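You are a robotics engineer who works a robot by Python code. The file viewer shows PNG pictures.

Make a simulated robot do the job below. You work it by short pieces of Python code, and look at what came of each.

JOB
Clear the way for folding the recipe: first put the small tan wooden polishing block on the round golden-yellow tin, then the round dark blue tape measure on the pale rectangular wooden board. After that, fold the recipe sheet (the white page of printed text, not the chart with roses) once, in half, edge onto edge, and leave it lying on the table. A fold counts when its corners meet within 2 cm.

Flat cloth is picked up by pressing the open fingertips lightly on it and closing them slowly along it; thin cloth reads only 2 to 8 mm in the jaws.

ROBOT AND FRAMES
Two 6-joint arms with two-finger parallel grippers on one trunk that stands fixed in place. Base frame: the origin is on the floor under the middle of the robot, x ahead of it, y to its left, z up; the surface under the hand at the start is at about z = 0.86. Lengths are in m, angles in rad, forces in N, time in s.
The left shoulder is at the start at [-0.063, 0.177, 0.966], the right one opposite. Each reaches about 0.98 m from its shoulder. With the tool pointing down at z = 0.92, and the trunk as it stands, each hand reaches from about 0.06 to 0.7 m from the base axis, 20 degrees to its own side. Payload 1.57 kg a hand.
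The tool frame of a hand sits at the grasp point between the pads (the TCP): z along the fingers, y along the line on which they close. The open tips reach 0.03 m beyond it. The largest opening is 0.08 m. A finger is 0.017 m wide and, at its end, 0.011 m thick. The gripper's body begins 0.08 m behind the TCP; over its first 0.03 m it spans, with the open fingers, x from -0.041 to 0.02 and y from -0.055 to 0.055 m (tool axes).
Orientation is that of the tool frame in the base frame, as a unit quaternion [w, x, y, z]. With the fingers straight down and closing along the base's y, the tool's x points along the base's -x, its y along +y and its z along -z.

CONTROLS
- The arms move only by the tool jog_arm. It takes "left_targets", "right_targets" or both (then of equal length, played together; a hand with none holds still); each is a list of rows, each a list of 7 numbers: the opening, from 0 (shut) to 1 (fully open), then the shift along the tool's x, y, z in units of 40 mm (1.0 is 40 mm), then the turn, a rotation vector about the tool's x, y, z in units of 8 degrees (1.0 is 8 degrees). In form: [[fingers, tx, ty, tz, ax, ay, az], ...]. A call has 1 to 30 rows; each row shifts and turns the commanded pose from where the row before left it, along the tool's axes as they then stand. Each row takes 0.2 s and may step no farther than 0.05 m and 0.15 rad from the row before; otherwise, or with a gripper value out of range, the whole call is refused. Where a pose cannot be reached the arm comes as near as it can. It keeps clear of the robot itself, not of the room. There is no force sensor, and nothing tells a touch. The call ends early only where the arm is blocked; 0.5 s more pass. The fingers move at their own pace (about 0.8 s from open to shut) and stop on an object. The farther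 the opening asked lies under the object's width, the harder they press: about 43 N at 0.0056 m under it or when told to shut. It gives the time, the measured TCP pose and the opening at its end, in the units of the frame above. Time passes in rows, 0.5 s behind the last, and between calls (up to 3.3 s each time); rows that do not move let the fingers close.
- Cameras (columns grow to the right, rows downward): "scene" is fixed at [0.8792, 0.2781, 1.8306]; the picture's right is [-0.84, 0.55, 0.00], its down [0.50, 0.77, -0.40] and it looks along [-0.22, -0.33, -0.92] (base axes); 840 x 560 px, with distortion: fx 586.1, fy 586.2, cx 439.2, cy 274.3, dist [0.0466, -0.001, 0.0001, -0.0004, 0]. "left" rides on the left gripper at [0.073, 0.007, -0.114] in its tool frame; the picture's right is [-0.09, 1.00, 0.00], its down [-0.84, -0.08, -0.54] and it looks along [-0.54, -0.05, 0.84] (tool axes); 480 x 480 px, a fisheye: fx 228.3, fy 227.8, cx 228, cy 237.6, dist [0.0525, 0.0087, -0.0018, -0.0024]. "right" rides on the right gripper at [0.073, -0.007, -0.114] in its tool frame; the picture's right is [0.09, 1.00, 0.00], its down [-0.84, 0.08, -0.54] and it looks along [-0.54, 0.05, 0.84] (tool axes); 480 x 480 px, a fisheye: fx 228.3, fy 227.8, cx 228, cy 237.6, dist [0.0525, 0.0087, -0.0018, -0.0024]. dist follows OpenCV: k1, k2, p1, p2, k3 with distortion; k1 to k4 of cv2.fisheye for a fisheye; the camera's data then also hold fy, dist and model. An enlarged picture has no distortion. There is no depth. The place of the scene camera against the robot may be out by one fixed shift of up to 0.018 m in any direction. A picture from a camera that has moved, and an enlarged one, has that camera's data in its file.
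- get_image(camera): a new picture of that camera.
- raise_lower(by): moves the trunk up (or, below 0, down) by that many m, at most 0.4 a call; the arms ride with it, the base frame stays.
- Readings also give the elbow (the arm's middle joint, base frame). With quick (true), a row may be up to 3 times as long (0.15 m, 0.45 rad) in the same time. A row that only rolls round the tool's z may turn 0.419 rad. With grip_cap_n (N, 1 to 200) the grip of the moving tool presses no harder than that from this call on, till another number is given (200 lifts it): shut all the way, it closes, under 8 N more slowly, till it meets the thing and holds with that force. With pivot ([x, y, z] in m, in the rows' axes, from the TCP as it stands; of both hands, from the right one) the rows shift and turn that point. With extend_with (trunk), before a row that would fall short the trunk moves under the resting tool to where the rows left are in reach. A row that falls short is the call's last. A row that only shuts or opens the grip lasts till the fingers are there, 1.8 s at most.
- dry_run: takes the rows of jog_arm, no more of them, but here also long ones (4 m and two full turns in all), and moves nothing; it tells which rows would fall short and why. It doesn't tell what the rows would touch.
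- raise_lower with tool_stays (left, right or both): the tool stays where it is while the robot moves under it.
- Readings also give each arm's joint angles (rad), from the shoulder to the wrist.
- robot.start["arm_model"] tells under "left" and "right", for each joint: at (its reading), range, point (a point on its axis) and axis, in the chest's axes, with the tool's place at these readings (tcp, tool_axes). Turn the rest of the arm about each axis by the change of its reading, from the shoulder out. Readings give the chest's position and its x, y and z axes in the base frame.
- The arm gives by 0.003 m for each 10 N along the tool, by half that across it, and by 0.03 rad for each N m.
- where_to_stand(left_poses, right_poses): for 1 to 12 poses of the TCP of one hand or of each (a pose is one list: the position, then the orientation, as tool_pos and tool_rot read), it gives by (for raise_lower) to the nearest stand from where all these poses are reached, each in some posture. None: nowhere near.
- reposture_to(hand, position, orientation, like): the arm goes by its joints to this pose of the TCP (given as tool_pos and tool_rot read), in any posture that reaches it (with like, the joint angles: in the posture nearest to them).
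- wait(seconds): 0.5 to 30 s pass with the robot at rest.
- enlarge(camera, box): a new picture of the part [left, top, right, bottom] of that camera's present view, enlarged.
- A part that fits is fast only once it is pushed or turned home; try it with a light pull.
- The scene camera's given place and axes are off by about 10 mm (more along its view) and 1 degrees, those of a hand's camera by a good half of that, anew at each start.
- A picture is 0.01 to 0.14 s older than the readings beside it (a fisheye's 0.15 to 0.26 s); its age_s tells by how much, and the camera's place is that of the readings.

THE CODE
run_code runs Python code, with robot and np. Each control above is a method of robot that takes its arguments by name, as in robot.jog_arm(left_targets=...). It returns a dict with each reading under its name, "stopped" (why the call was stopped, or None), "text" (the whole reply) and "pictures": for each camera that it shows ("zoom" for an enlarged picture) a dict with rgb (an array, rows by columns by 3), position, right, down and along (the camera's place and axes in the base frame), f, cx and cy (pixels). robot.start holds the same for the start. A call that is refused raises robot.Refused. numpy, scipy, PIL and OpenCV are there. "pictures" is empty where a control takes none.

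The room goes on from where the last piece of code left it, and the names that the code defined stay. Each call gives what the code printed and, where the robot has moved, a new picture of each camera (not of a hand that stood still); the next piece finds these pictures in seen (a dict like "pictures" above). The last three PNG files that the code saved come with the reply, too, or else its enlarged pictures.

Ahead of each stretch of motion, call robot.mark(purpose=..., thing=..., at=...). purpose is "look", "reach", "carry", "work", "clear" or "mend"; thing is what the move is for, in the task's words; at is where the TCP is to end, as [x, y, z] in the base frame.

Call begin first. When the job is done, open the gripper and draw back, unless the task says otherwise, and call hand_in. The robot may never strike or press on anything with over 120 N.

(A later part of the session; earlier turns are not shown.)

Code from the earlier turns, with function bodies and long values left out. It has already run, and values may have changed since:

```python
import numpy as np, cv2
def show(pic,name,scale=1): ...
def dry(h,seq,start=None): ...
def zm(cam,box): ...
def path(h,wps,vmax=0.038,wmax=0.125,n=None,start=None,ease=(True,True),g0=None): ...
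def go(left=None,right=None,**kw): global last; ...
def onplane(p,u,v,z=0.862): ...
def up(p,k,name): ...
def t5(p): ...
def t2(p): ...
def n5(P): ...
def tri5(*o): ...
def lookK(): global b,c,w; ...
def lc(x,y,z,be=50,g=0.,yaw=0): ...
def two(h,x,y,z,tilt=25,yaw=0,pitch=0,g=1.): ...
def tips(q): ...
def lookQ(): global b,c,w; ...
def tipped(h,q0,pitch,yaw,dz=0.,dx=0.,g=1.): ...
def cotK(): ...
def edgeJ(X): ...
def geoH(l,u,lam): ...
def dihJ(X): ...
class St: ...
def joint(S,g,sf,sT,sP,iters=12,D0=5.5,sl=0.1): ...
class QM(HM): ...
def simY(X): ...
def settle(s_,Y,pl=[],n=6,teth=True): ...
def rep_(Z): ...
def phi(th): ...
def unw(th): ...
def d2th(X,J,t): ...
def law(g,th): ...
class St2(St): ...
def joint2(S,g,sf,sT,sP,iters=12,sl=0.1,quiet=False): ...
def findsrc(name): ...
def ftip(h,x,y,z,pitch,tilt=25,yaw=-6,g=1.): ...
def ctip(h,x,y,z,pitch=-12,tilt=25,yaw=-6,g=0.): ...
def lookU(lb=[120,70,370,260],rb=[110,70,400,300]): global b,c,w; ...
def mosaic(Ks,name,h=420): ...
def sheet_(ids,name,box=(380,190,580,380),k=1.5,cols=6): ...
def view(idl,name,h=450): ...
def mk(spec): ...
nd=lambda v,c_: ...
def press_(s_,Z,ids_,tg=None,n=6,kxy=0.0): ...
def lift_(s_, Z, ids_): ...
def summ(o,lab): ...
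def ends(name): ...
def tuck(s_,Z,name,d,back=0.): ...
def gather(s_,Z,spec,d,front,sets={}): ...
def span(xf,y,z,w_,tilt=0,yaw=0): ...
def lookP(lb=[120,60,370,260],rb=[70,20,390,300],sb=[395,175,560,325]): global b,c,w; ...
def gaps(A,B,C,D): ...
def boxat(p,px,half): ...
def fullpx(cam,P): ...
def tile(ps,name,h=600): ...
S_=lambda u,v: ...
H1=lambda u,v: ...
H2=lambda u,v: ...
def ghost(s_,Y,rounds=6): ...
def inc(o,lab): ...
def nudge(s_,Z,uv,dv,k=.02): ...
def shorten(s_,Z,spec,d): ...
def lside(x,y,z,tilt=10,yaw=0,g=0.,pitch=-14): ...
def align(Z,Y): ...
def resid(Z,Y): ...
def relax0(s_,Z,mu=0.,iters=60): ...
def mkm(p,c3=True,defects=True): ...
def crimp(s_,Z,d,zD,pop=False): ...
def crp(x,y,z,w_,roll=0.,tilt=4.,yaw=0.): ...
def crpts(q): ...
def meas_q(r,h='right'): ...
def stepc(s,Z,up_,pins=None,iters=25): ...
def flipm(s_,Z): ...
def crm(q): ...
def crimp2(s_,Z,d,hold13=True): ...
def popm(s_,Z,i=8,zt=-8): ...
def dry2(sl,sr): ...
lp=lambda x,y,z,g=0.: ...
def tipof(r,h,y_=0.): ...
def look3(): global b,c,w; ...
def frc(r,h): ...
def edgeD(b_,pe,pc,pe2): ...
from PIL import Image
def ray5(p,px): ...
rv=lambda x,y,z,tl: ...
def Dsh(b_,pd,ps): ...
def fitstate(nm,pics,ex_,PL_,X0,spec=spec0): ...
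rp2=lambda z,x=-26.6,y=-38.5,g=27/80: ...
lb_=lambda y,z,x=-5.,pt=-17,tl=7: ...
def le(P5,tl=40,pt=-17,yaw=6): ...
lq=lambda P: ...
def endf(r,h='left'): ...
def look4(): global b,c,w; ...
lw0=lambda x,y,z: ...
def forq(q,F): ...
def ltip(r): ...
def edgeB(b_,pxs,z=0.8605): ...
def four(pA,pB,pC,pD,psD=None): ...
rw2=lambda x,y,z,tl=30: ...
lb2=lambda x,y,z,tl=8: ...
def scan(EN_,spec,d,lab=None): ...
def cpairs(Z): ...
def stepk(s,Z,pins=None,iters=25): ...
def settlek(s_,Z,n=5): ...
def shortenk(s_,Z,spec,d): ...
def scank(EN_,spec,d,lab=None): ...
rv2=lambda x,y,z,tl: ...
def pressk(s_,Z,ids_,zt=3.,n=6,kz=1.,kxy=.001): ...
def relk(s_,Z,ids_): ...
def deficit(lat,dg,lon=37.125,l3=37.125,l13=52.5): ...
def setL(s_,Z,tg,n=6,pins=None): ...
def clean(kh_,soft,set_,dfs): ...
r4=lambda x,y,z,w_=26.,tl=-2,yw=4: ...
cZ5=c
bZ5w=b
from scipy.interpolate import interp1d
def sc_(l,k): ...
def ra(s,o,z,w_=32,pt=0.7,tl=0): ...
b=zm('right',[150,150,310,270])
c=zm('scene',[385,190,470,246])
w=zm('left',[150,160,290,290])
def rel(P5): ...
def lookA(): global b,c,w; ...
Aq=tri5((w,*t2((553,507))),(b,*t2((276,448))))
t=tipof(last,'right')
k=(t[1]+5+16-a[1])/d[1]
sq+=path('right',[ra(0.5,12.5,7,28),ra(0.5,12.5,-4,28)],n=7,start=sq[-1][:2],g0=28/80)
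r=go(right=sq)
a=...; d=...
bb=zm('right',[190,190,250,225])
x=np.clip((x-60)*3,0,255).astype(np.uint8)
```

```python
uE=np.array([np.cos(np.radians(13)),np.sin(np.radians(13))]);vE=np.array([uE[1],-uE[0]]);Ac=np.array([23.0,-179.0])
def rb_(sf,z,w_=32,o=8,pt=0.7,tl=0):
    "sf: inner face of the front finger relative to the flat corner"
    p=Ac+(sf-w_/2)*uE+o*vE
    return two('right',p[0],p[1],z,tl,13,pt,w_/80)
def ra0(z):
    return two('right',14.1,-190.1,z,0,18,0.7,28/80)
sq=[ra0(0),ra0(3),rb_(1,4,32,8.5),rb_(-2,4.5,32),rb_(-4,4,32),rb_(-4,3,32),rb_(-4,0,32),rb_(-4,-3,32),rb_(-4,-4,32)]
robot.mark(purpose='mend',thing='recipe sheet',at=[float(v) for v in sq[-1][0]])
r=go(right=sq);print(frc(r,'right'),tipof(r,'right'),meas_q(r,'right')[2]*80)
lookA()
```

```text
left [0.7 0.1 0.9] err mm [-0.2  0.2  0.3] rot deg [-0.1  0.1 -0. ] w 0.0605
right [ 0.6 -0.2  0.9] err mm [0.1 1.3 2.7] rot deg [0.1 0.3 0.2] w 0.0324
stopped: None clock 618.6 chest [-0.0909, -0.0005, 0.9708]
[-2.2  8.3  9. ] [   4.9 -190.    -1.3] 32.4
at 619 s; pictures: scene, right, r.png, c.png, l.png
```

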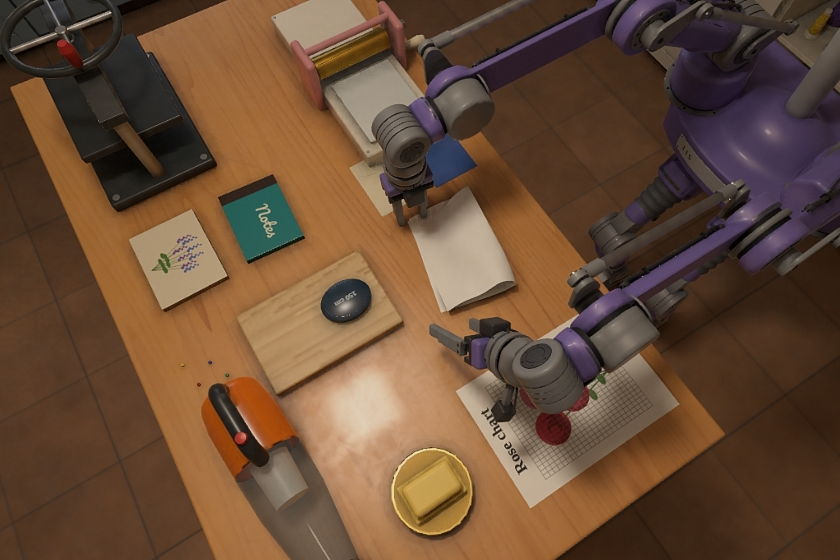

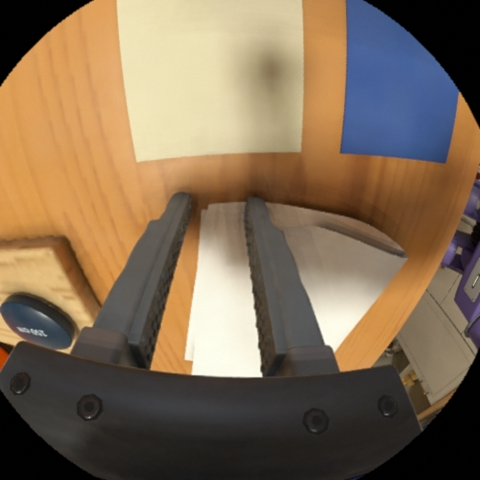

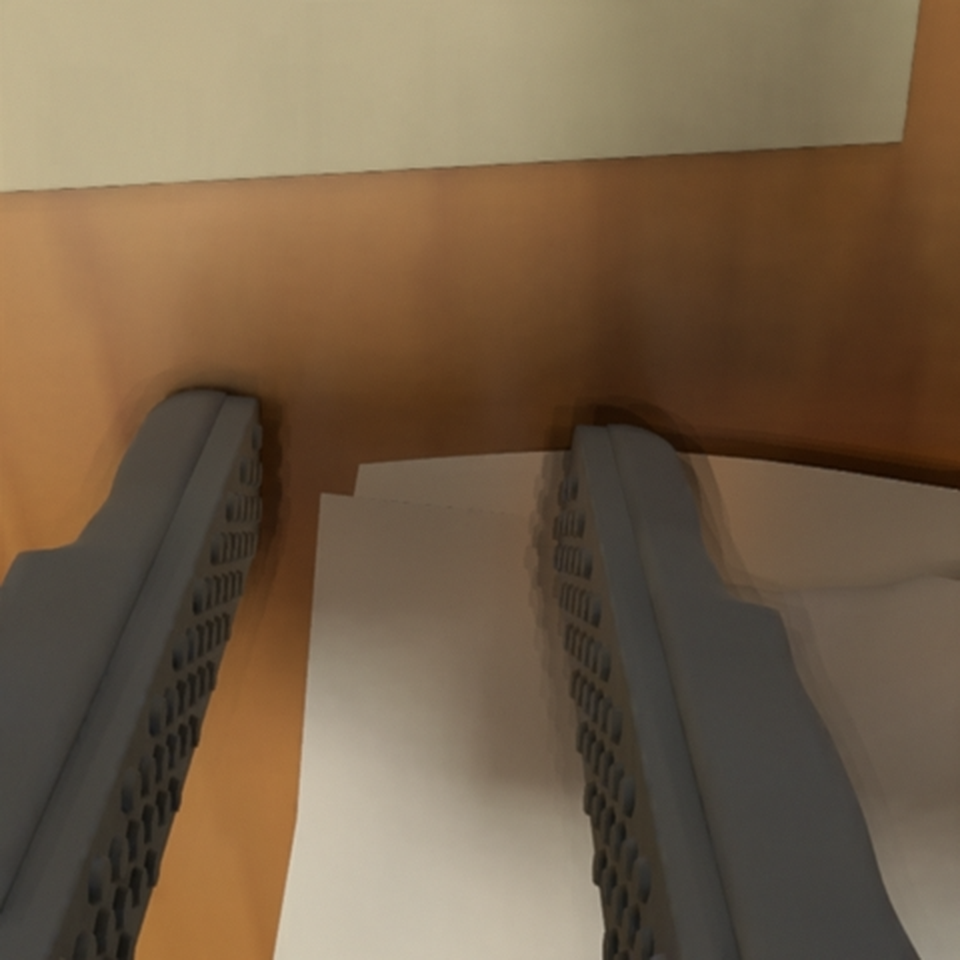

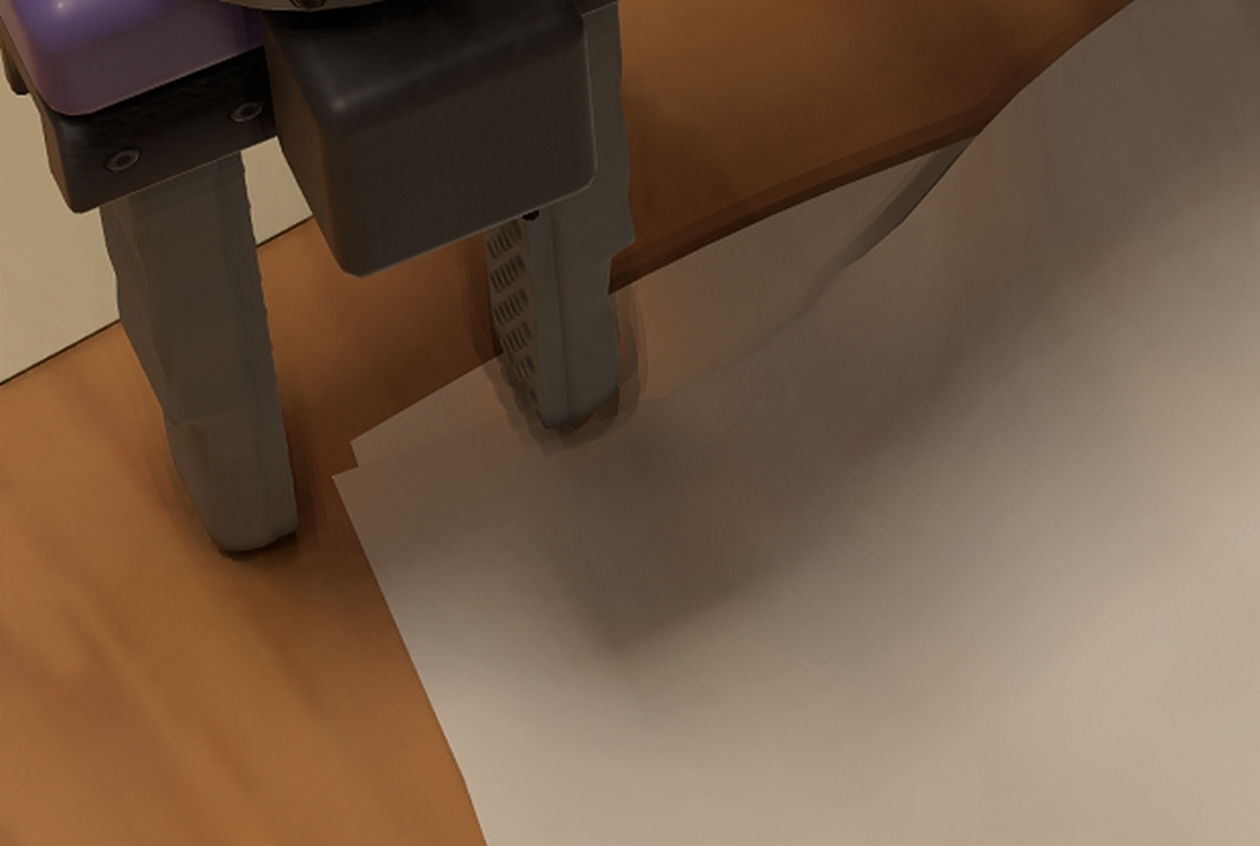

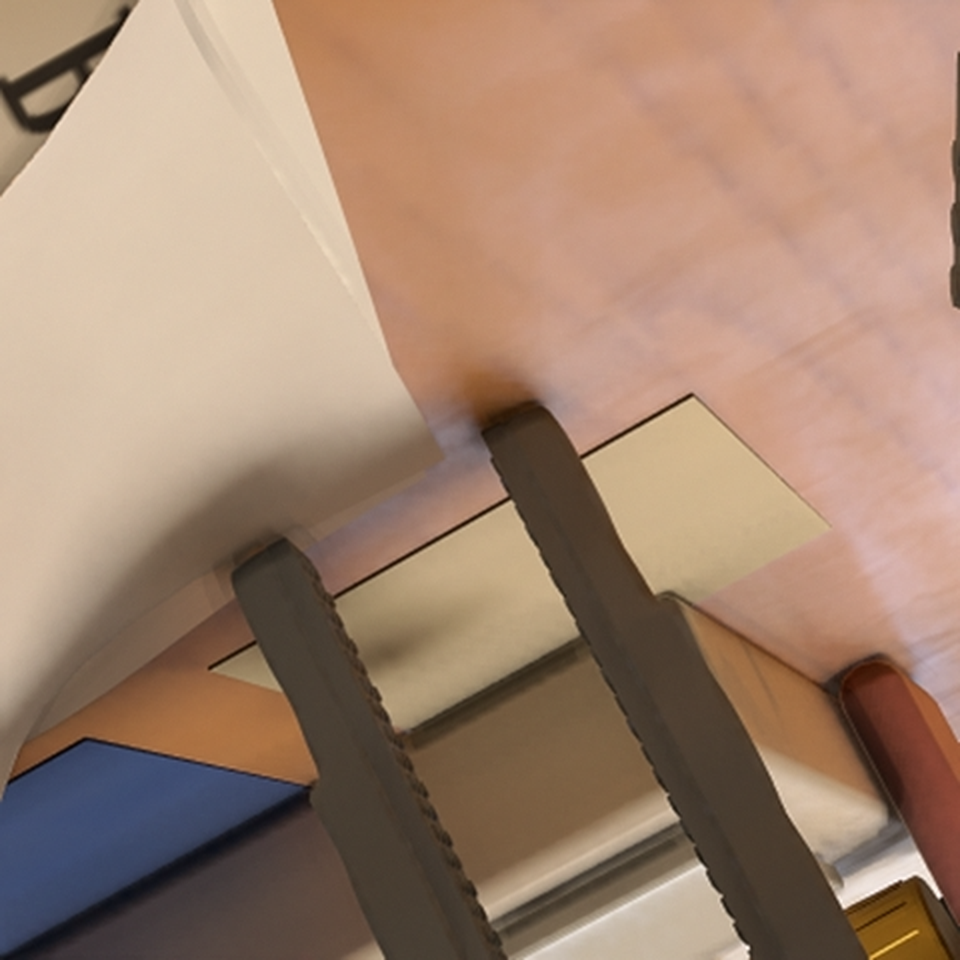

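```python
sq=[rb_(-4,0,32),rb_(-4,3,32,pt=1.2),rb_(-1,3.5,32,8.3,pt=1.6),rb_(3,3.5,32,8.8,pt=2),rb_(7,3.2,32,9.3,pt=2.3),rb_(10,3,32,9.7,pt=2.3),rb_(12,2.5,32,10,pt=2.3),rb_(12,0,32,10,pt=2.3),rb_(12,-3,32,10,pt=2.3),rb_(12,-6,32,10,pt=2.3),rb_(12,-7,32,10,pt=2.3)]
robot.mark(purpose='mend',thing='recipe sheet',at=[float(v) for v in sq[-1][0]])
r=go(right=sq);print(frc(r,'right'),tipof(r,'right'),meas_q(r,'right')[2]*80)
lookA()
```

```text
left [0.7 0.1 0.9] err mm [0.  1.6 1.3] rot deg [-0.1 -0.   0.1] w 0.0605
right [ 0.7 -0.2  0.9] err mm [-0.6 -0.5  7.2] rot deg [-0.1 -0.4  0.1] w 0.0324
stopped: None clock 621.5 chest [-0.0941, 0.0005, 0.9706]
[-3.8 -4.7 24.2] [  21.2 -190.3    0.2] 32.4
at 622 s; pictures: scene, right, r.png, c.png, l.png
```

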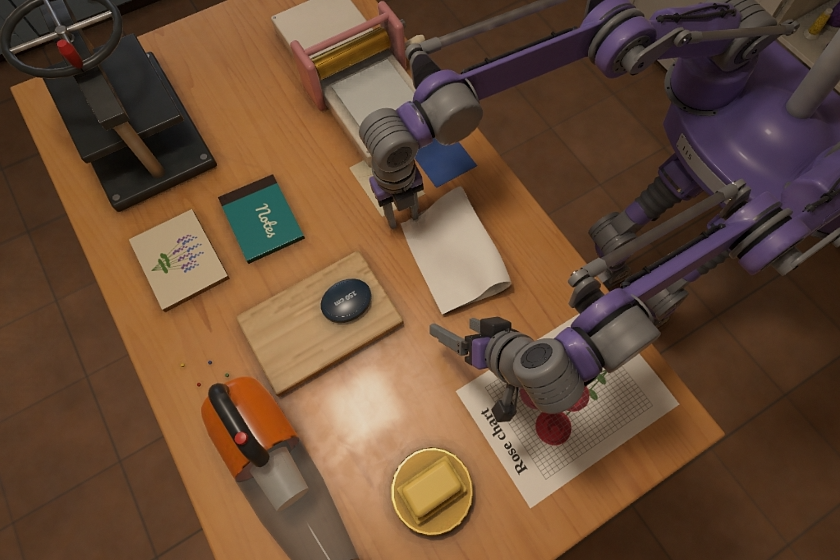

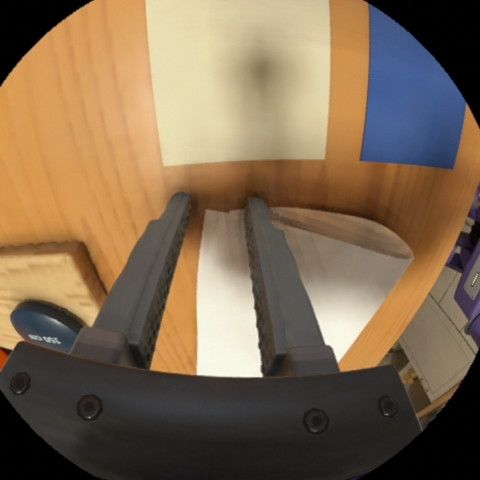

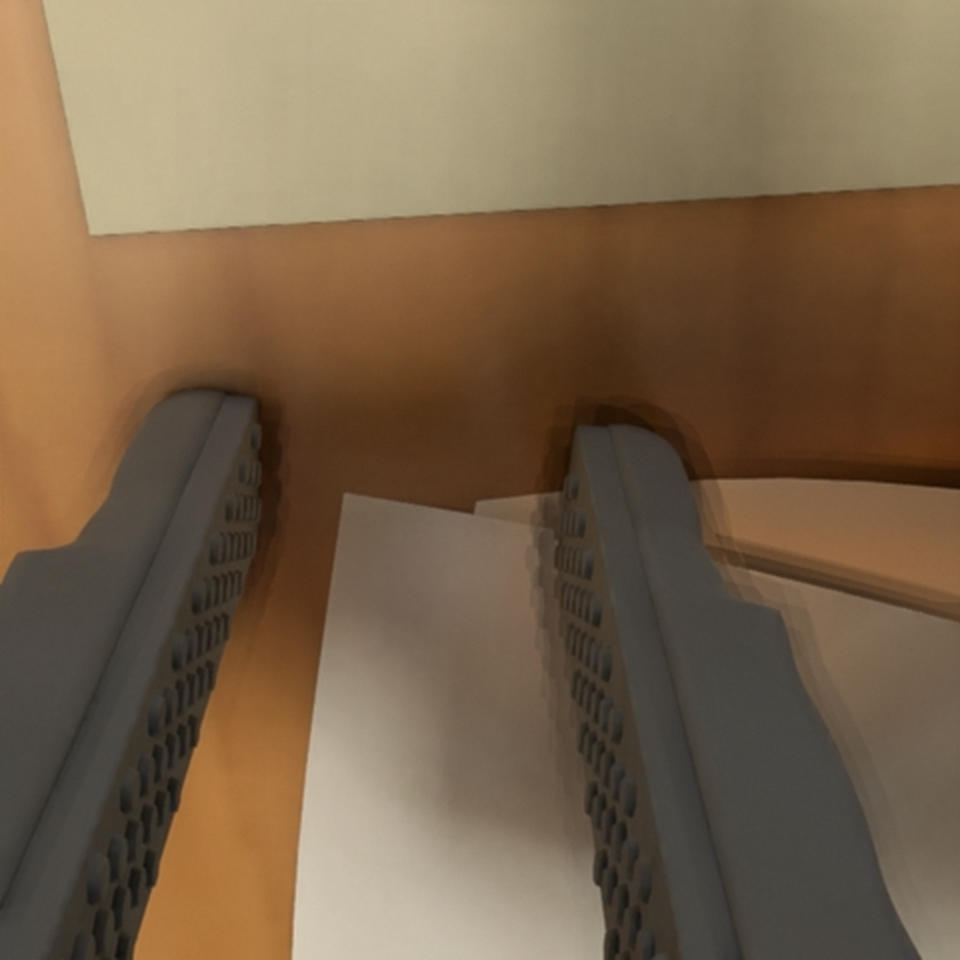

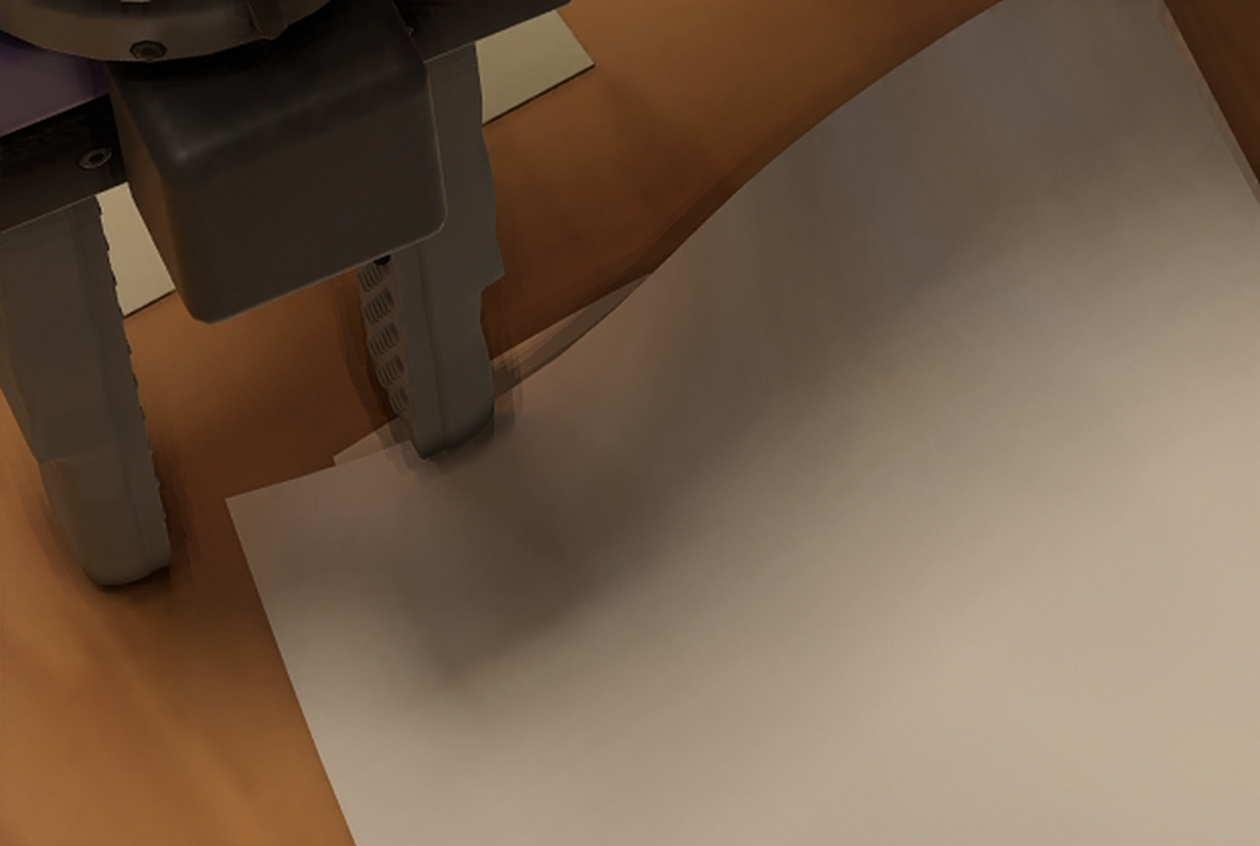

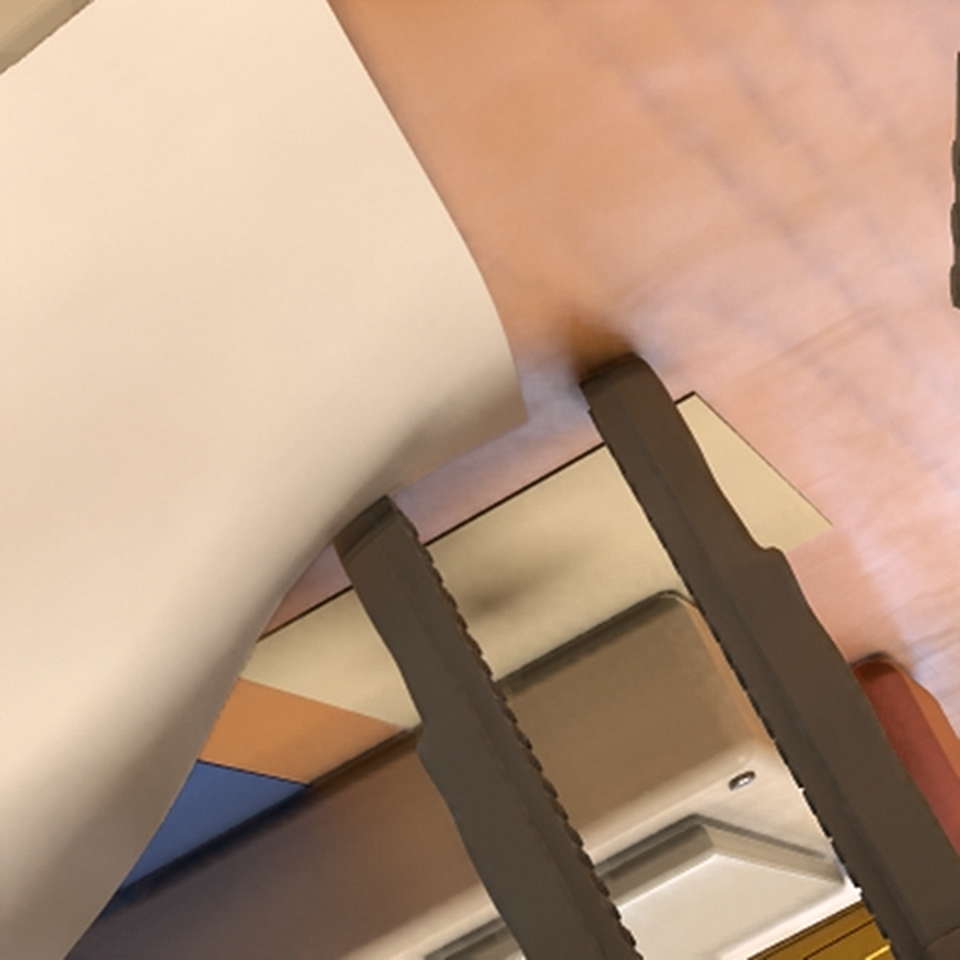

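```python
print('A',tri5((c,*t5((226,498))),(b,*t2((344,493)))),tri5((w,*t2((527,420))),(b,*t2((344,493)))))
print('D',tri5((c,*t5((333,457))),(b,*t2((477,501)))))
for nm,px in (('A',(344,493)),('e',(528,523)),('D',(477,501)),('fr',(259,399)),('re',(578,427))):
    a,d=ray5(b,px);P=a+0.3*d;print(nm,P.round(1),rel(P).round(1))
cc=zm('scene',[405,210,430,227]);up(cc,1.5,'c.png');ww=zm('left',[208,228,250,262]);up(ww,2,'l.png')
```

```text
A (array([  26.1, -176.5,   -1.2]), array([1.4, 1.4])) (array([  26.6, -176.2,   -2.1]), array([0.8, 0.8]))
D (array([  11.8, -179.8,   -1.7]), array([1.3, 1.3]))
A [  27.6 -177.1    0.3] [ 9.2 11.4  0.1]
e [   7.2 -179.7    0.3] [-11.2  13.5   0.1]
D [  13.5 -180.5    0.3] [-5.3 11.3  0.1]
fr [  38.8 -184.8    0.3] [18.4  1.4  0.1]
re [   6.  -191.9    0.3] [-15.2   1.9   0.1]
at 622 s; pictures: c.png, l.png
```

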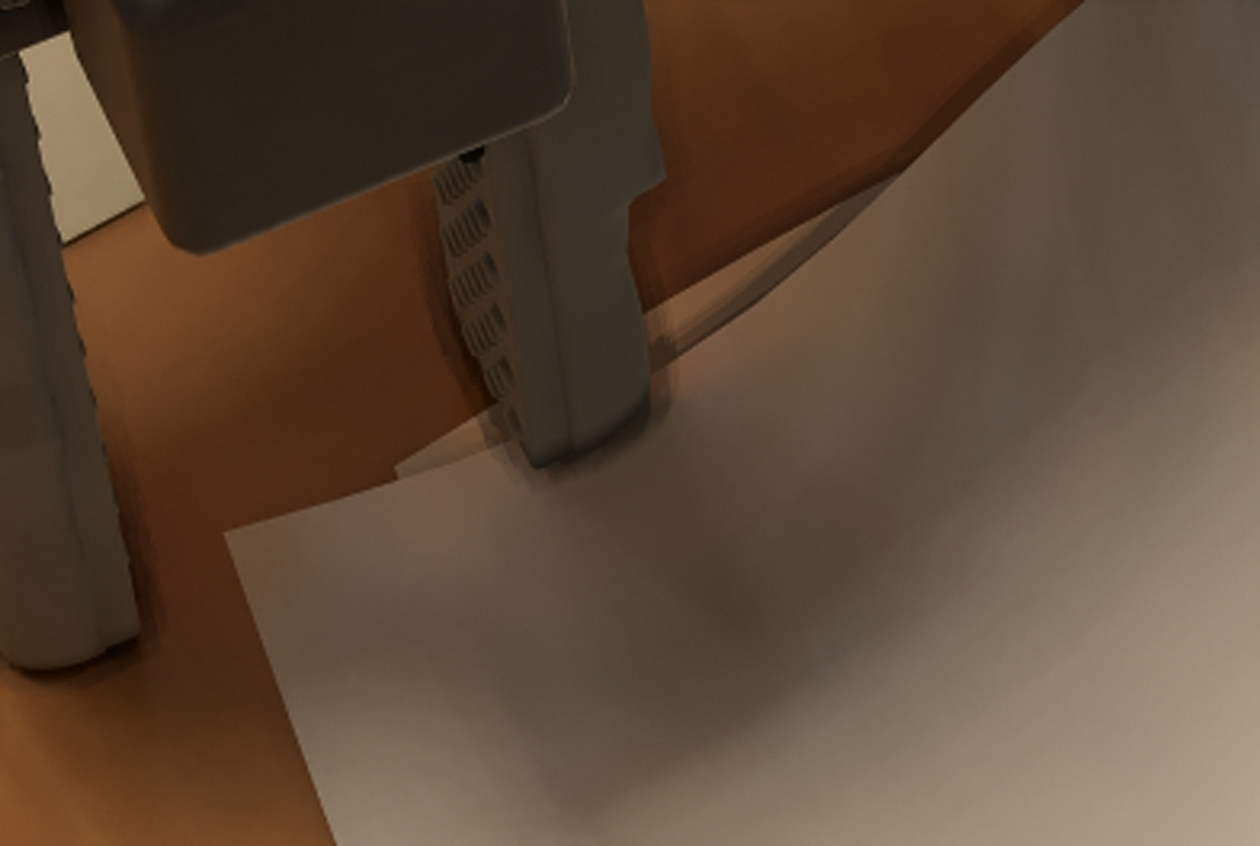

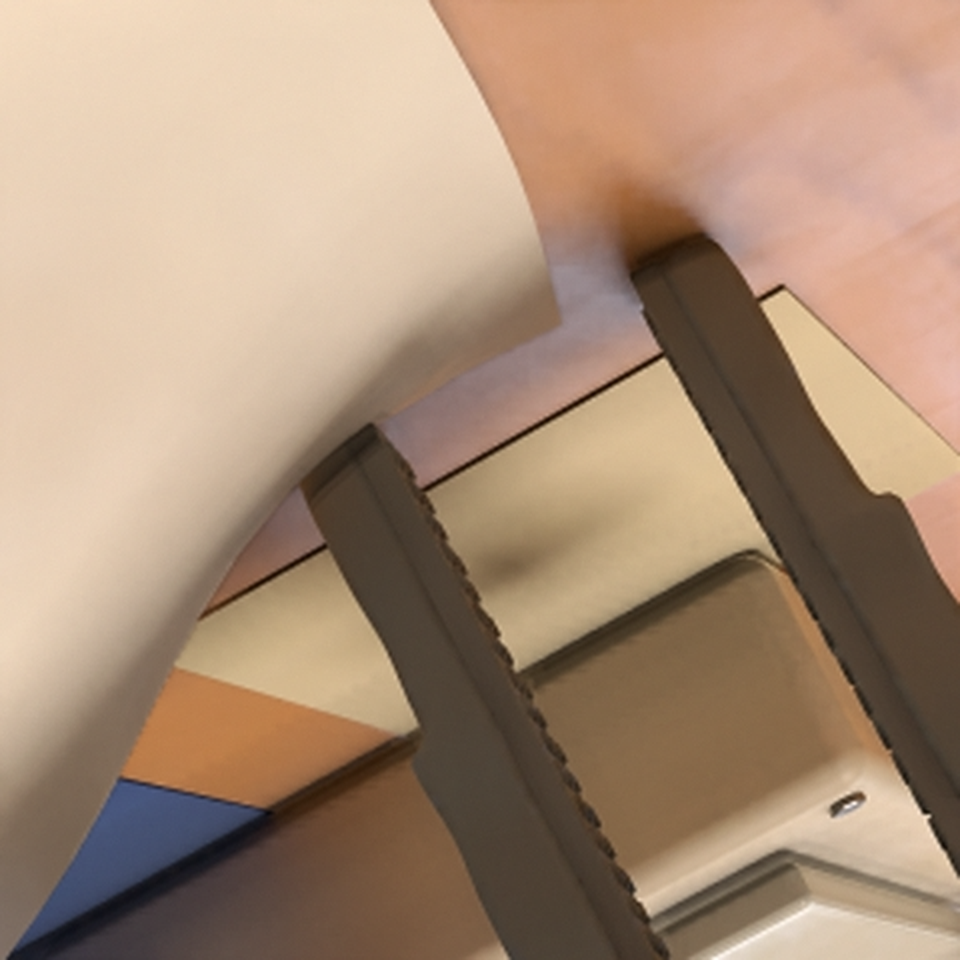

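```python
pz=lambda w_,z=-13.5:rb_(12-(32-w_),z,w_,10,pt=0.8)
sq=[rb_(12,-8,32,10,pt=1.6),pz(32,-10),pz(32,-12.5),pz(32),pz(28.5),pz(25),pz(21.5),pz(21.5)]
robot.mark(purpose='mend',thing='recipe sheet',at=[float(v) for v in sq[-1][0]])
r=go(right=sq);print(frc(r,'right'),tipof(r,'right'),meas_q(r,'right')[2]*80)
lookA()
```

```text
left [0.7 0.1 0.9] err mm [-1.   0.3  1.5] rot deg [-0.1 -0.   0.1] w 0.0605
right [ 0.7 -0.2  0.9] err mm [-2.5  1.  13.2] rot deg [ 0.5  0.5 -0. ] w 0.0211
stopped: None clock 623.7 chest [-0.0946, 0.0003, 0.9711]
[-18.3  -0.   44.1] [  13.3 -190.7   -0.3] 21.099999999999998
at 624 s; pictures: scene, right, r.png, c.png, l.png
```

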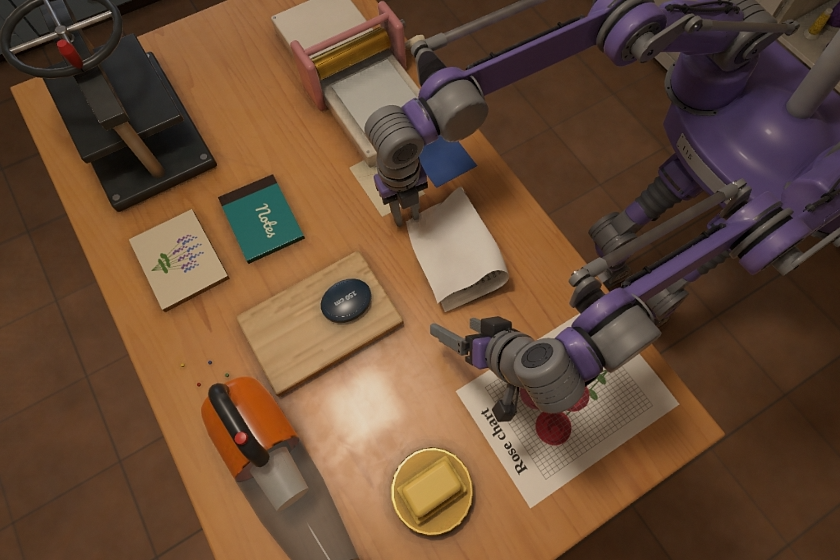

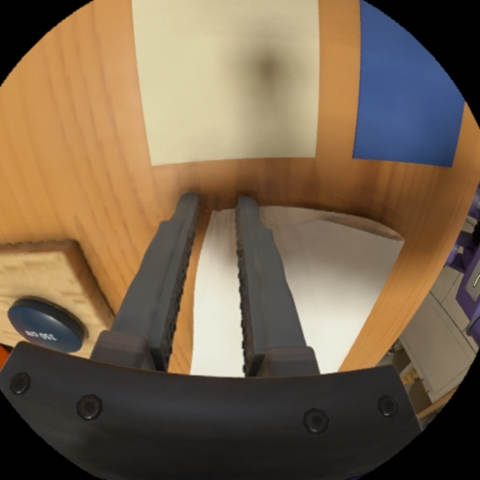

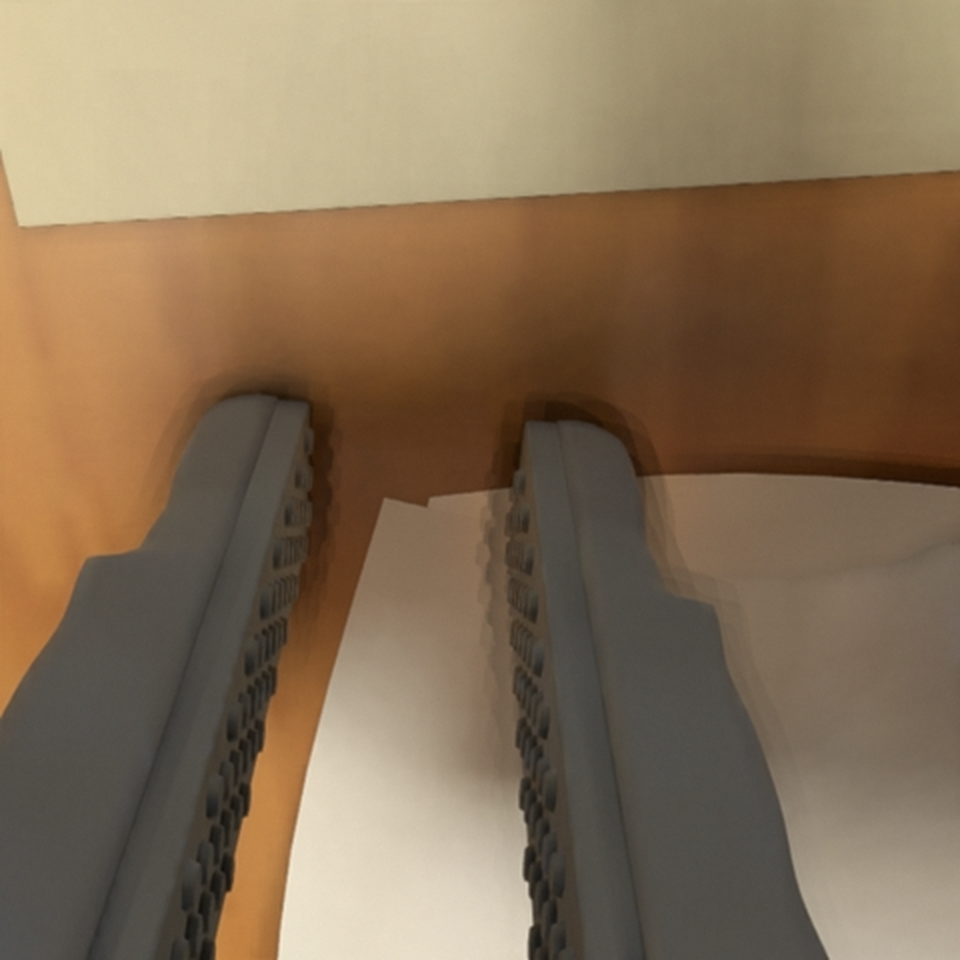

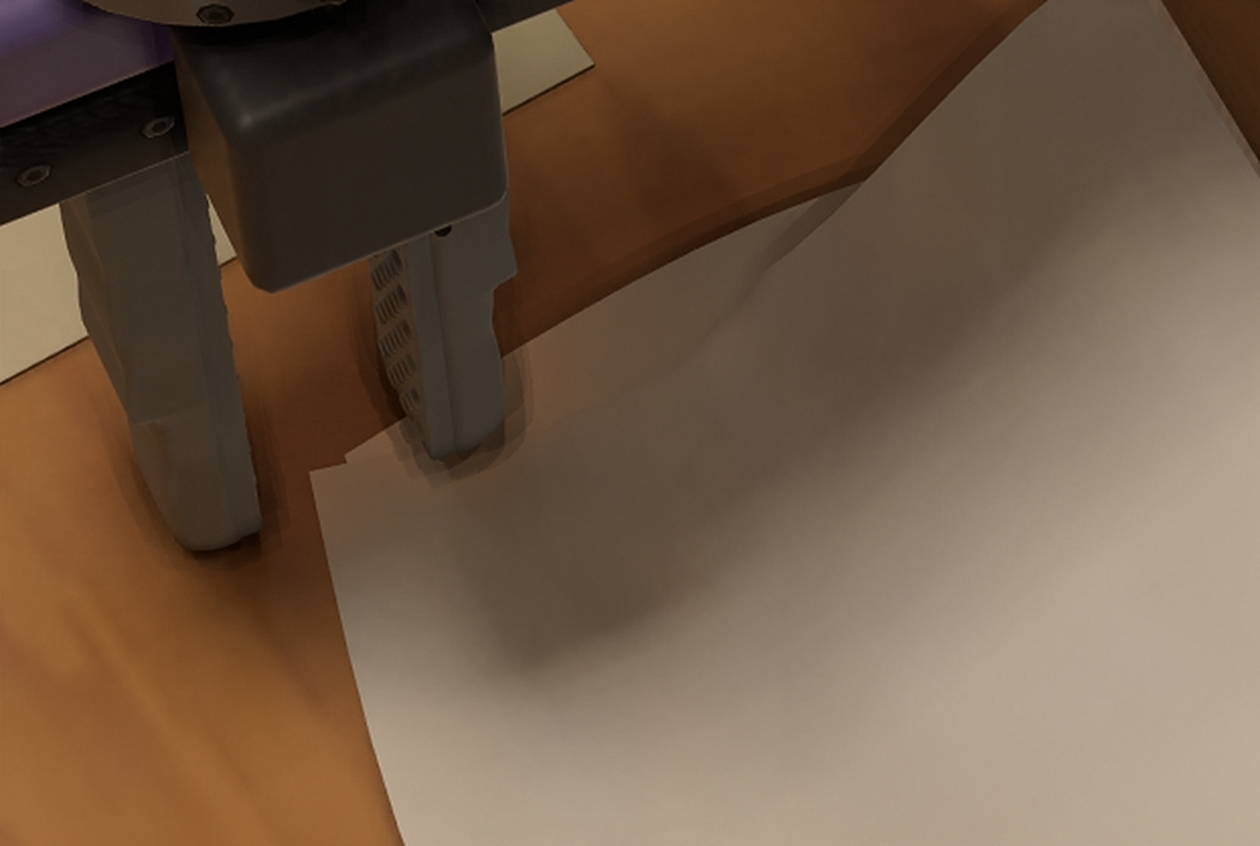

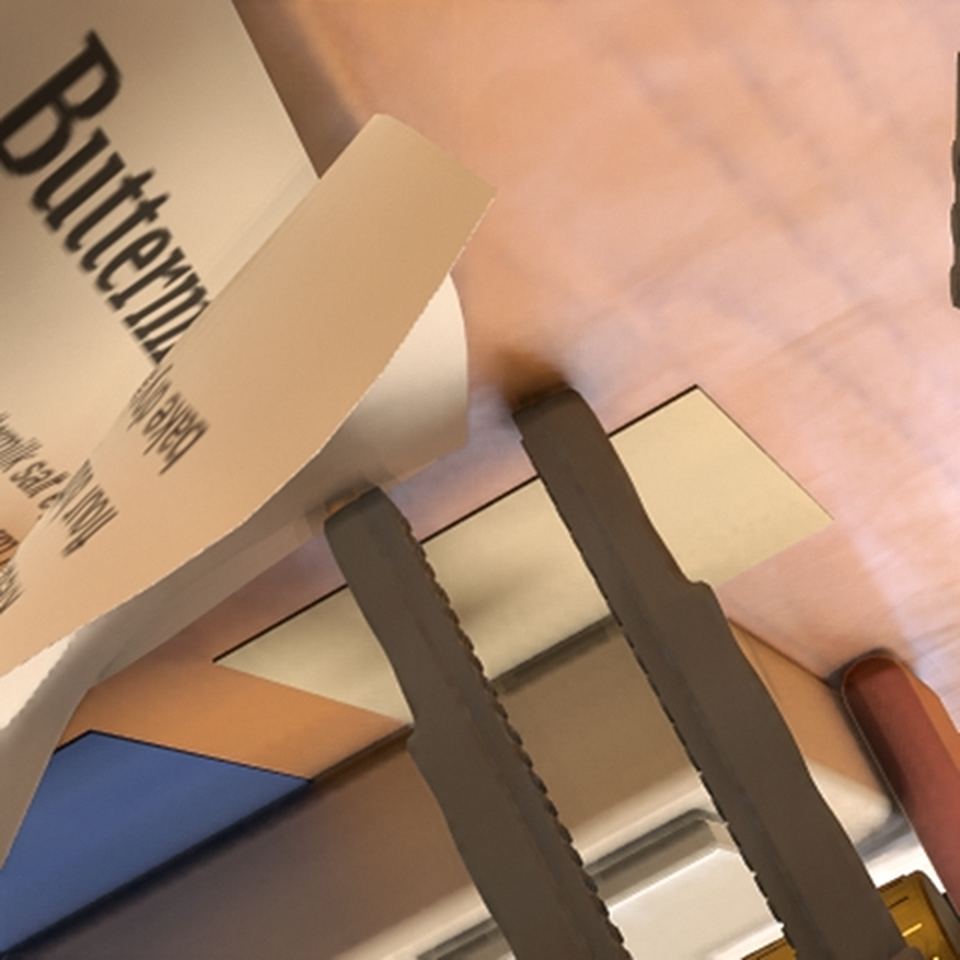

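```python
lookP(lb=[70,130,310,330],rb=[150,150,420,330])
```

```text
at 624 s; pictures: c.png, l.png, r.png
```

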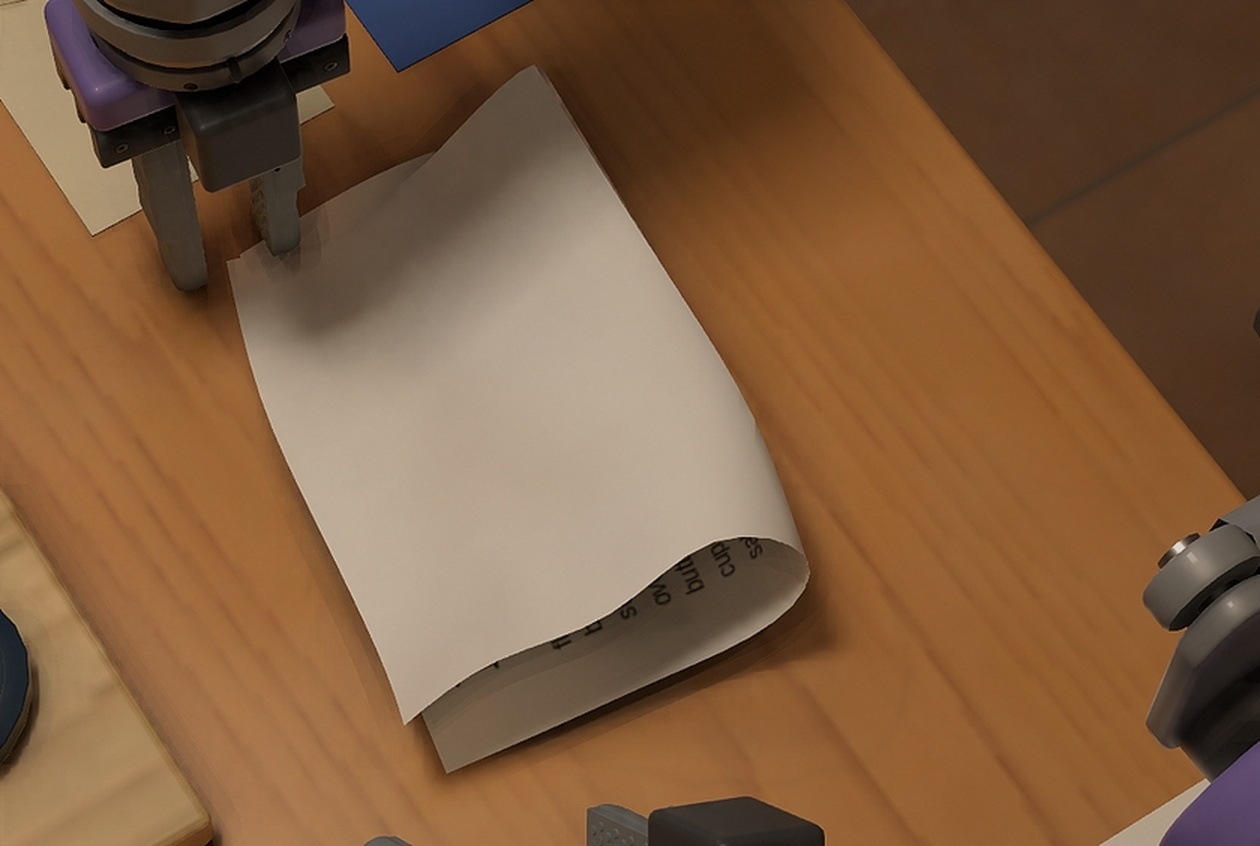

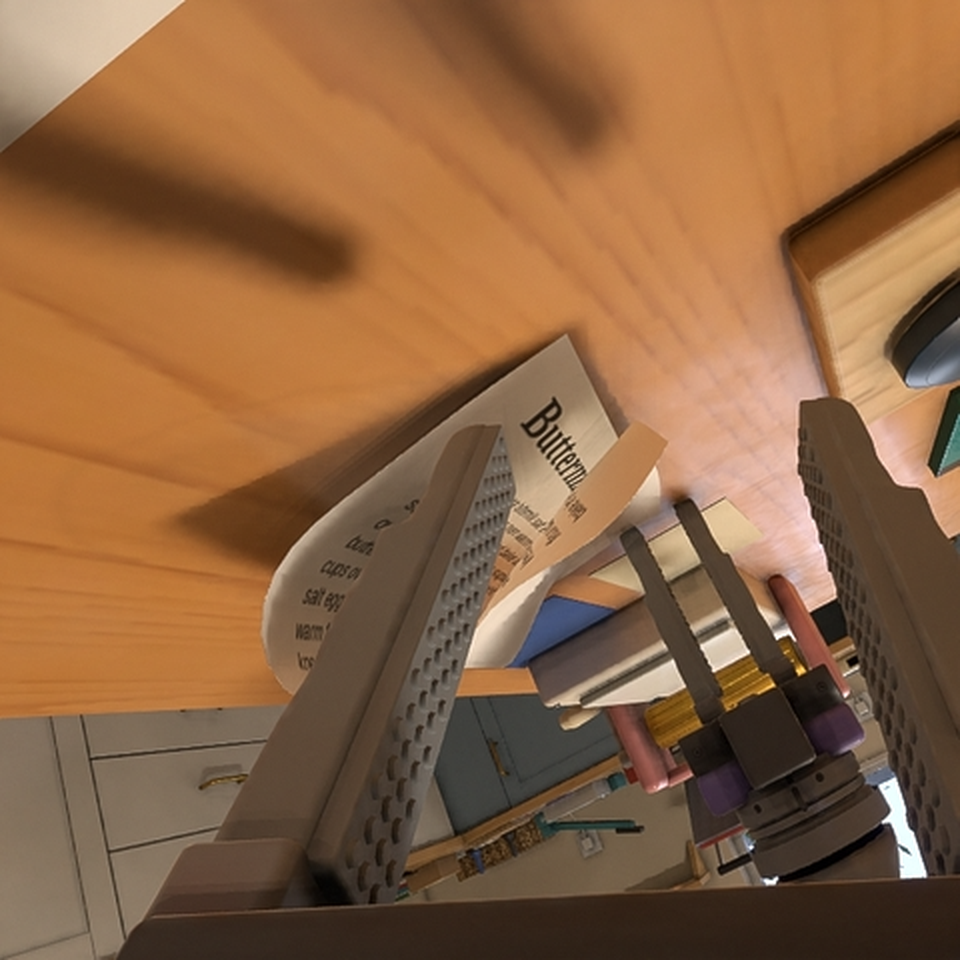

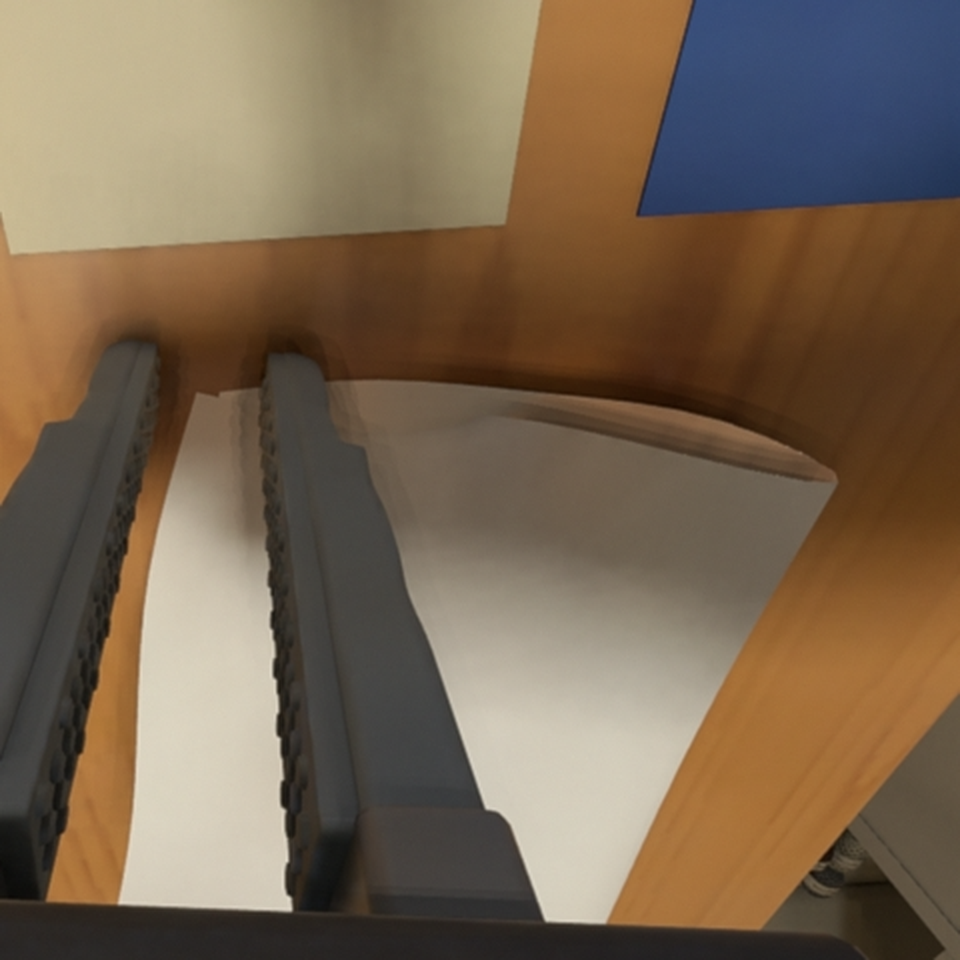

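```python
def match(scp,rp,cc,bb):
    scp=np.array(scp,float);f=interp1d(scp[:,0],scp[:,1]);out=[]
    for px in rp:
        best=None
        for u in np.arange(scp[0,0],scp[-1,0],1.5):
            P,e=tri5((cc,*t5((u,float(f(u))))),(bb,*t2(px)))
            if best is None or e.sum()<best[1]: best=(P,e.sum(),u)
        print(px,best[0].round(1),round(best[1],2),best[2]);out.append(best[0])
    out=np.array(out);print('len',np.linalg.norm(np.diff(out,axis=0),axis=1).sum());return out
E1=match([(227,262),(300,243),(365,212),(400,184),(432,153),(480,107),(520,72),(535,65)],[(196,393),(490,418),(560,424),(640,440),(720,459),(790,476),(835,482)],c,b)
E0=match([(187,248),(290,190),(380,132),(450,94),(520,61),(547,57)],[(268,460),(380,456),(440,464),(560,509),(660,527),(760,531),(830,528),(868,511)],cZ5,bZ5w)
```

```text
(196, 393) [  15.4 -177.6   -0.9] 3.4 227.0
(490, 418) [ -45.1 -192.3    2.4] 0.2 393.5
(560, 424) [ -56.3 -197.6    8.2] 0.2 423.5
(640, 440) [ -67.4 -201.9   16.4] 0.4 453.5
(720, 459) [ -77.5 -205.5   24.3] 0.2 482.0
(790, 476) [ -86.  -208.3   30.2] 0.0 506.0
(835, 482) [ -91.4 -210.4   33. ] 0.2 521.0
len 120.9721196943997
(268, 460) [  27.2 -173.2   21.3] 1.4 187.0
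(380, 456) [   2.2 -181.6   23.6] 0.0 256.0
(440, 464) [ -11.  -185.1   27.2] 0.2 293.5
(560, 509) [ -36.3 -189.8   40.9] 0.2 367.0
(660, 527) [ -55.8 -194.5   46.9] 0.0 424.0
(760, 531) [ -74.5 -199.7   49.3] 0.0 478.0
(830, 528) [ -87.2 -203.6   49.7] 0.2 514.0
(868, 511) [ -95.2 -206.3   46. ] 0.0 536.5
len 132.76967328996238
at 624 s; pictures: none, as the robot has not moved
```

```python
qv=two('right',6,-238,65,26,5,0,1.0)
sq=path('right',[rb_(0.5,-2,21.5,9.5,pt=0.8),rb_(1,6,21.5,9,pt=0.8),rb_(4,18,21.5,7,pt=0.8),rb_(7,30,24,8,pt=0.8)],n=12,ease=(True,False))
sq+=path('right',[rb_(18,46,40,22,pt=0.5,tl=6),qv],n=9,start=sq[-1][:2],g0=24/80,ease=(False,True))
print(dry('right',sq)['text'][:100])
robot.mark(purpose='clear',thing='recipe sheet',at=[float(v) for v in qv[0]])
r=go(right=sq)
lookP(lb=[130,140,310,290],rb=[150,150,340,290])
```

```text
every row is in reach
left [0.7 0.1 0.9] err mm [ 0.2  0.6 -0.1] rot deg [-0.2  0.1  0.1] w 0.0605
right [ 0.6 -0.3  1. ] err mm [0.6 1.4 1.4] rot deg [-0.2  0.1  0.2] w 0.0784
stopped: None clock 628.6 chest [-0.0922, 0.0008, 0.972]
at 629 s; pictures: scene, right, c.png, l.png, r.png
```

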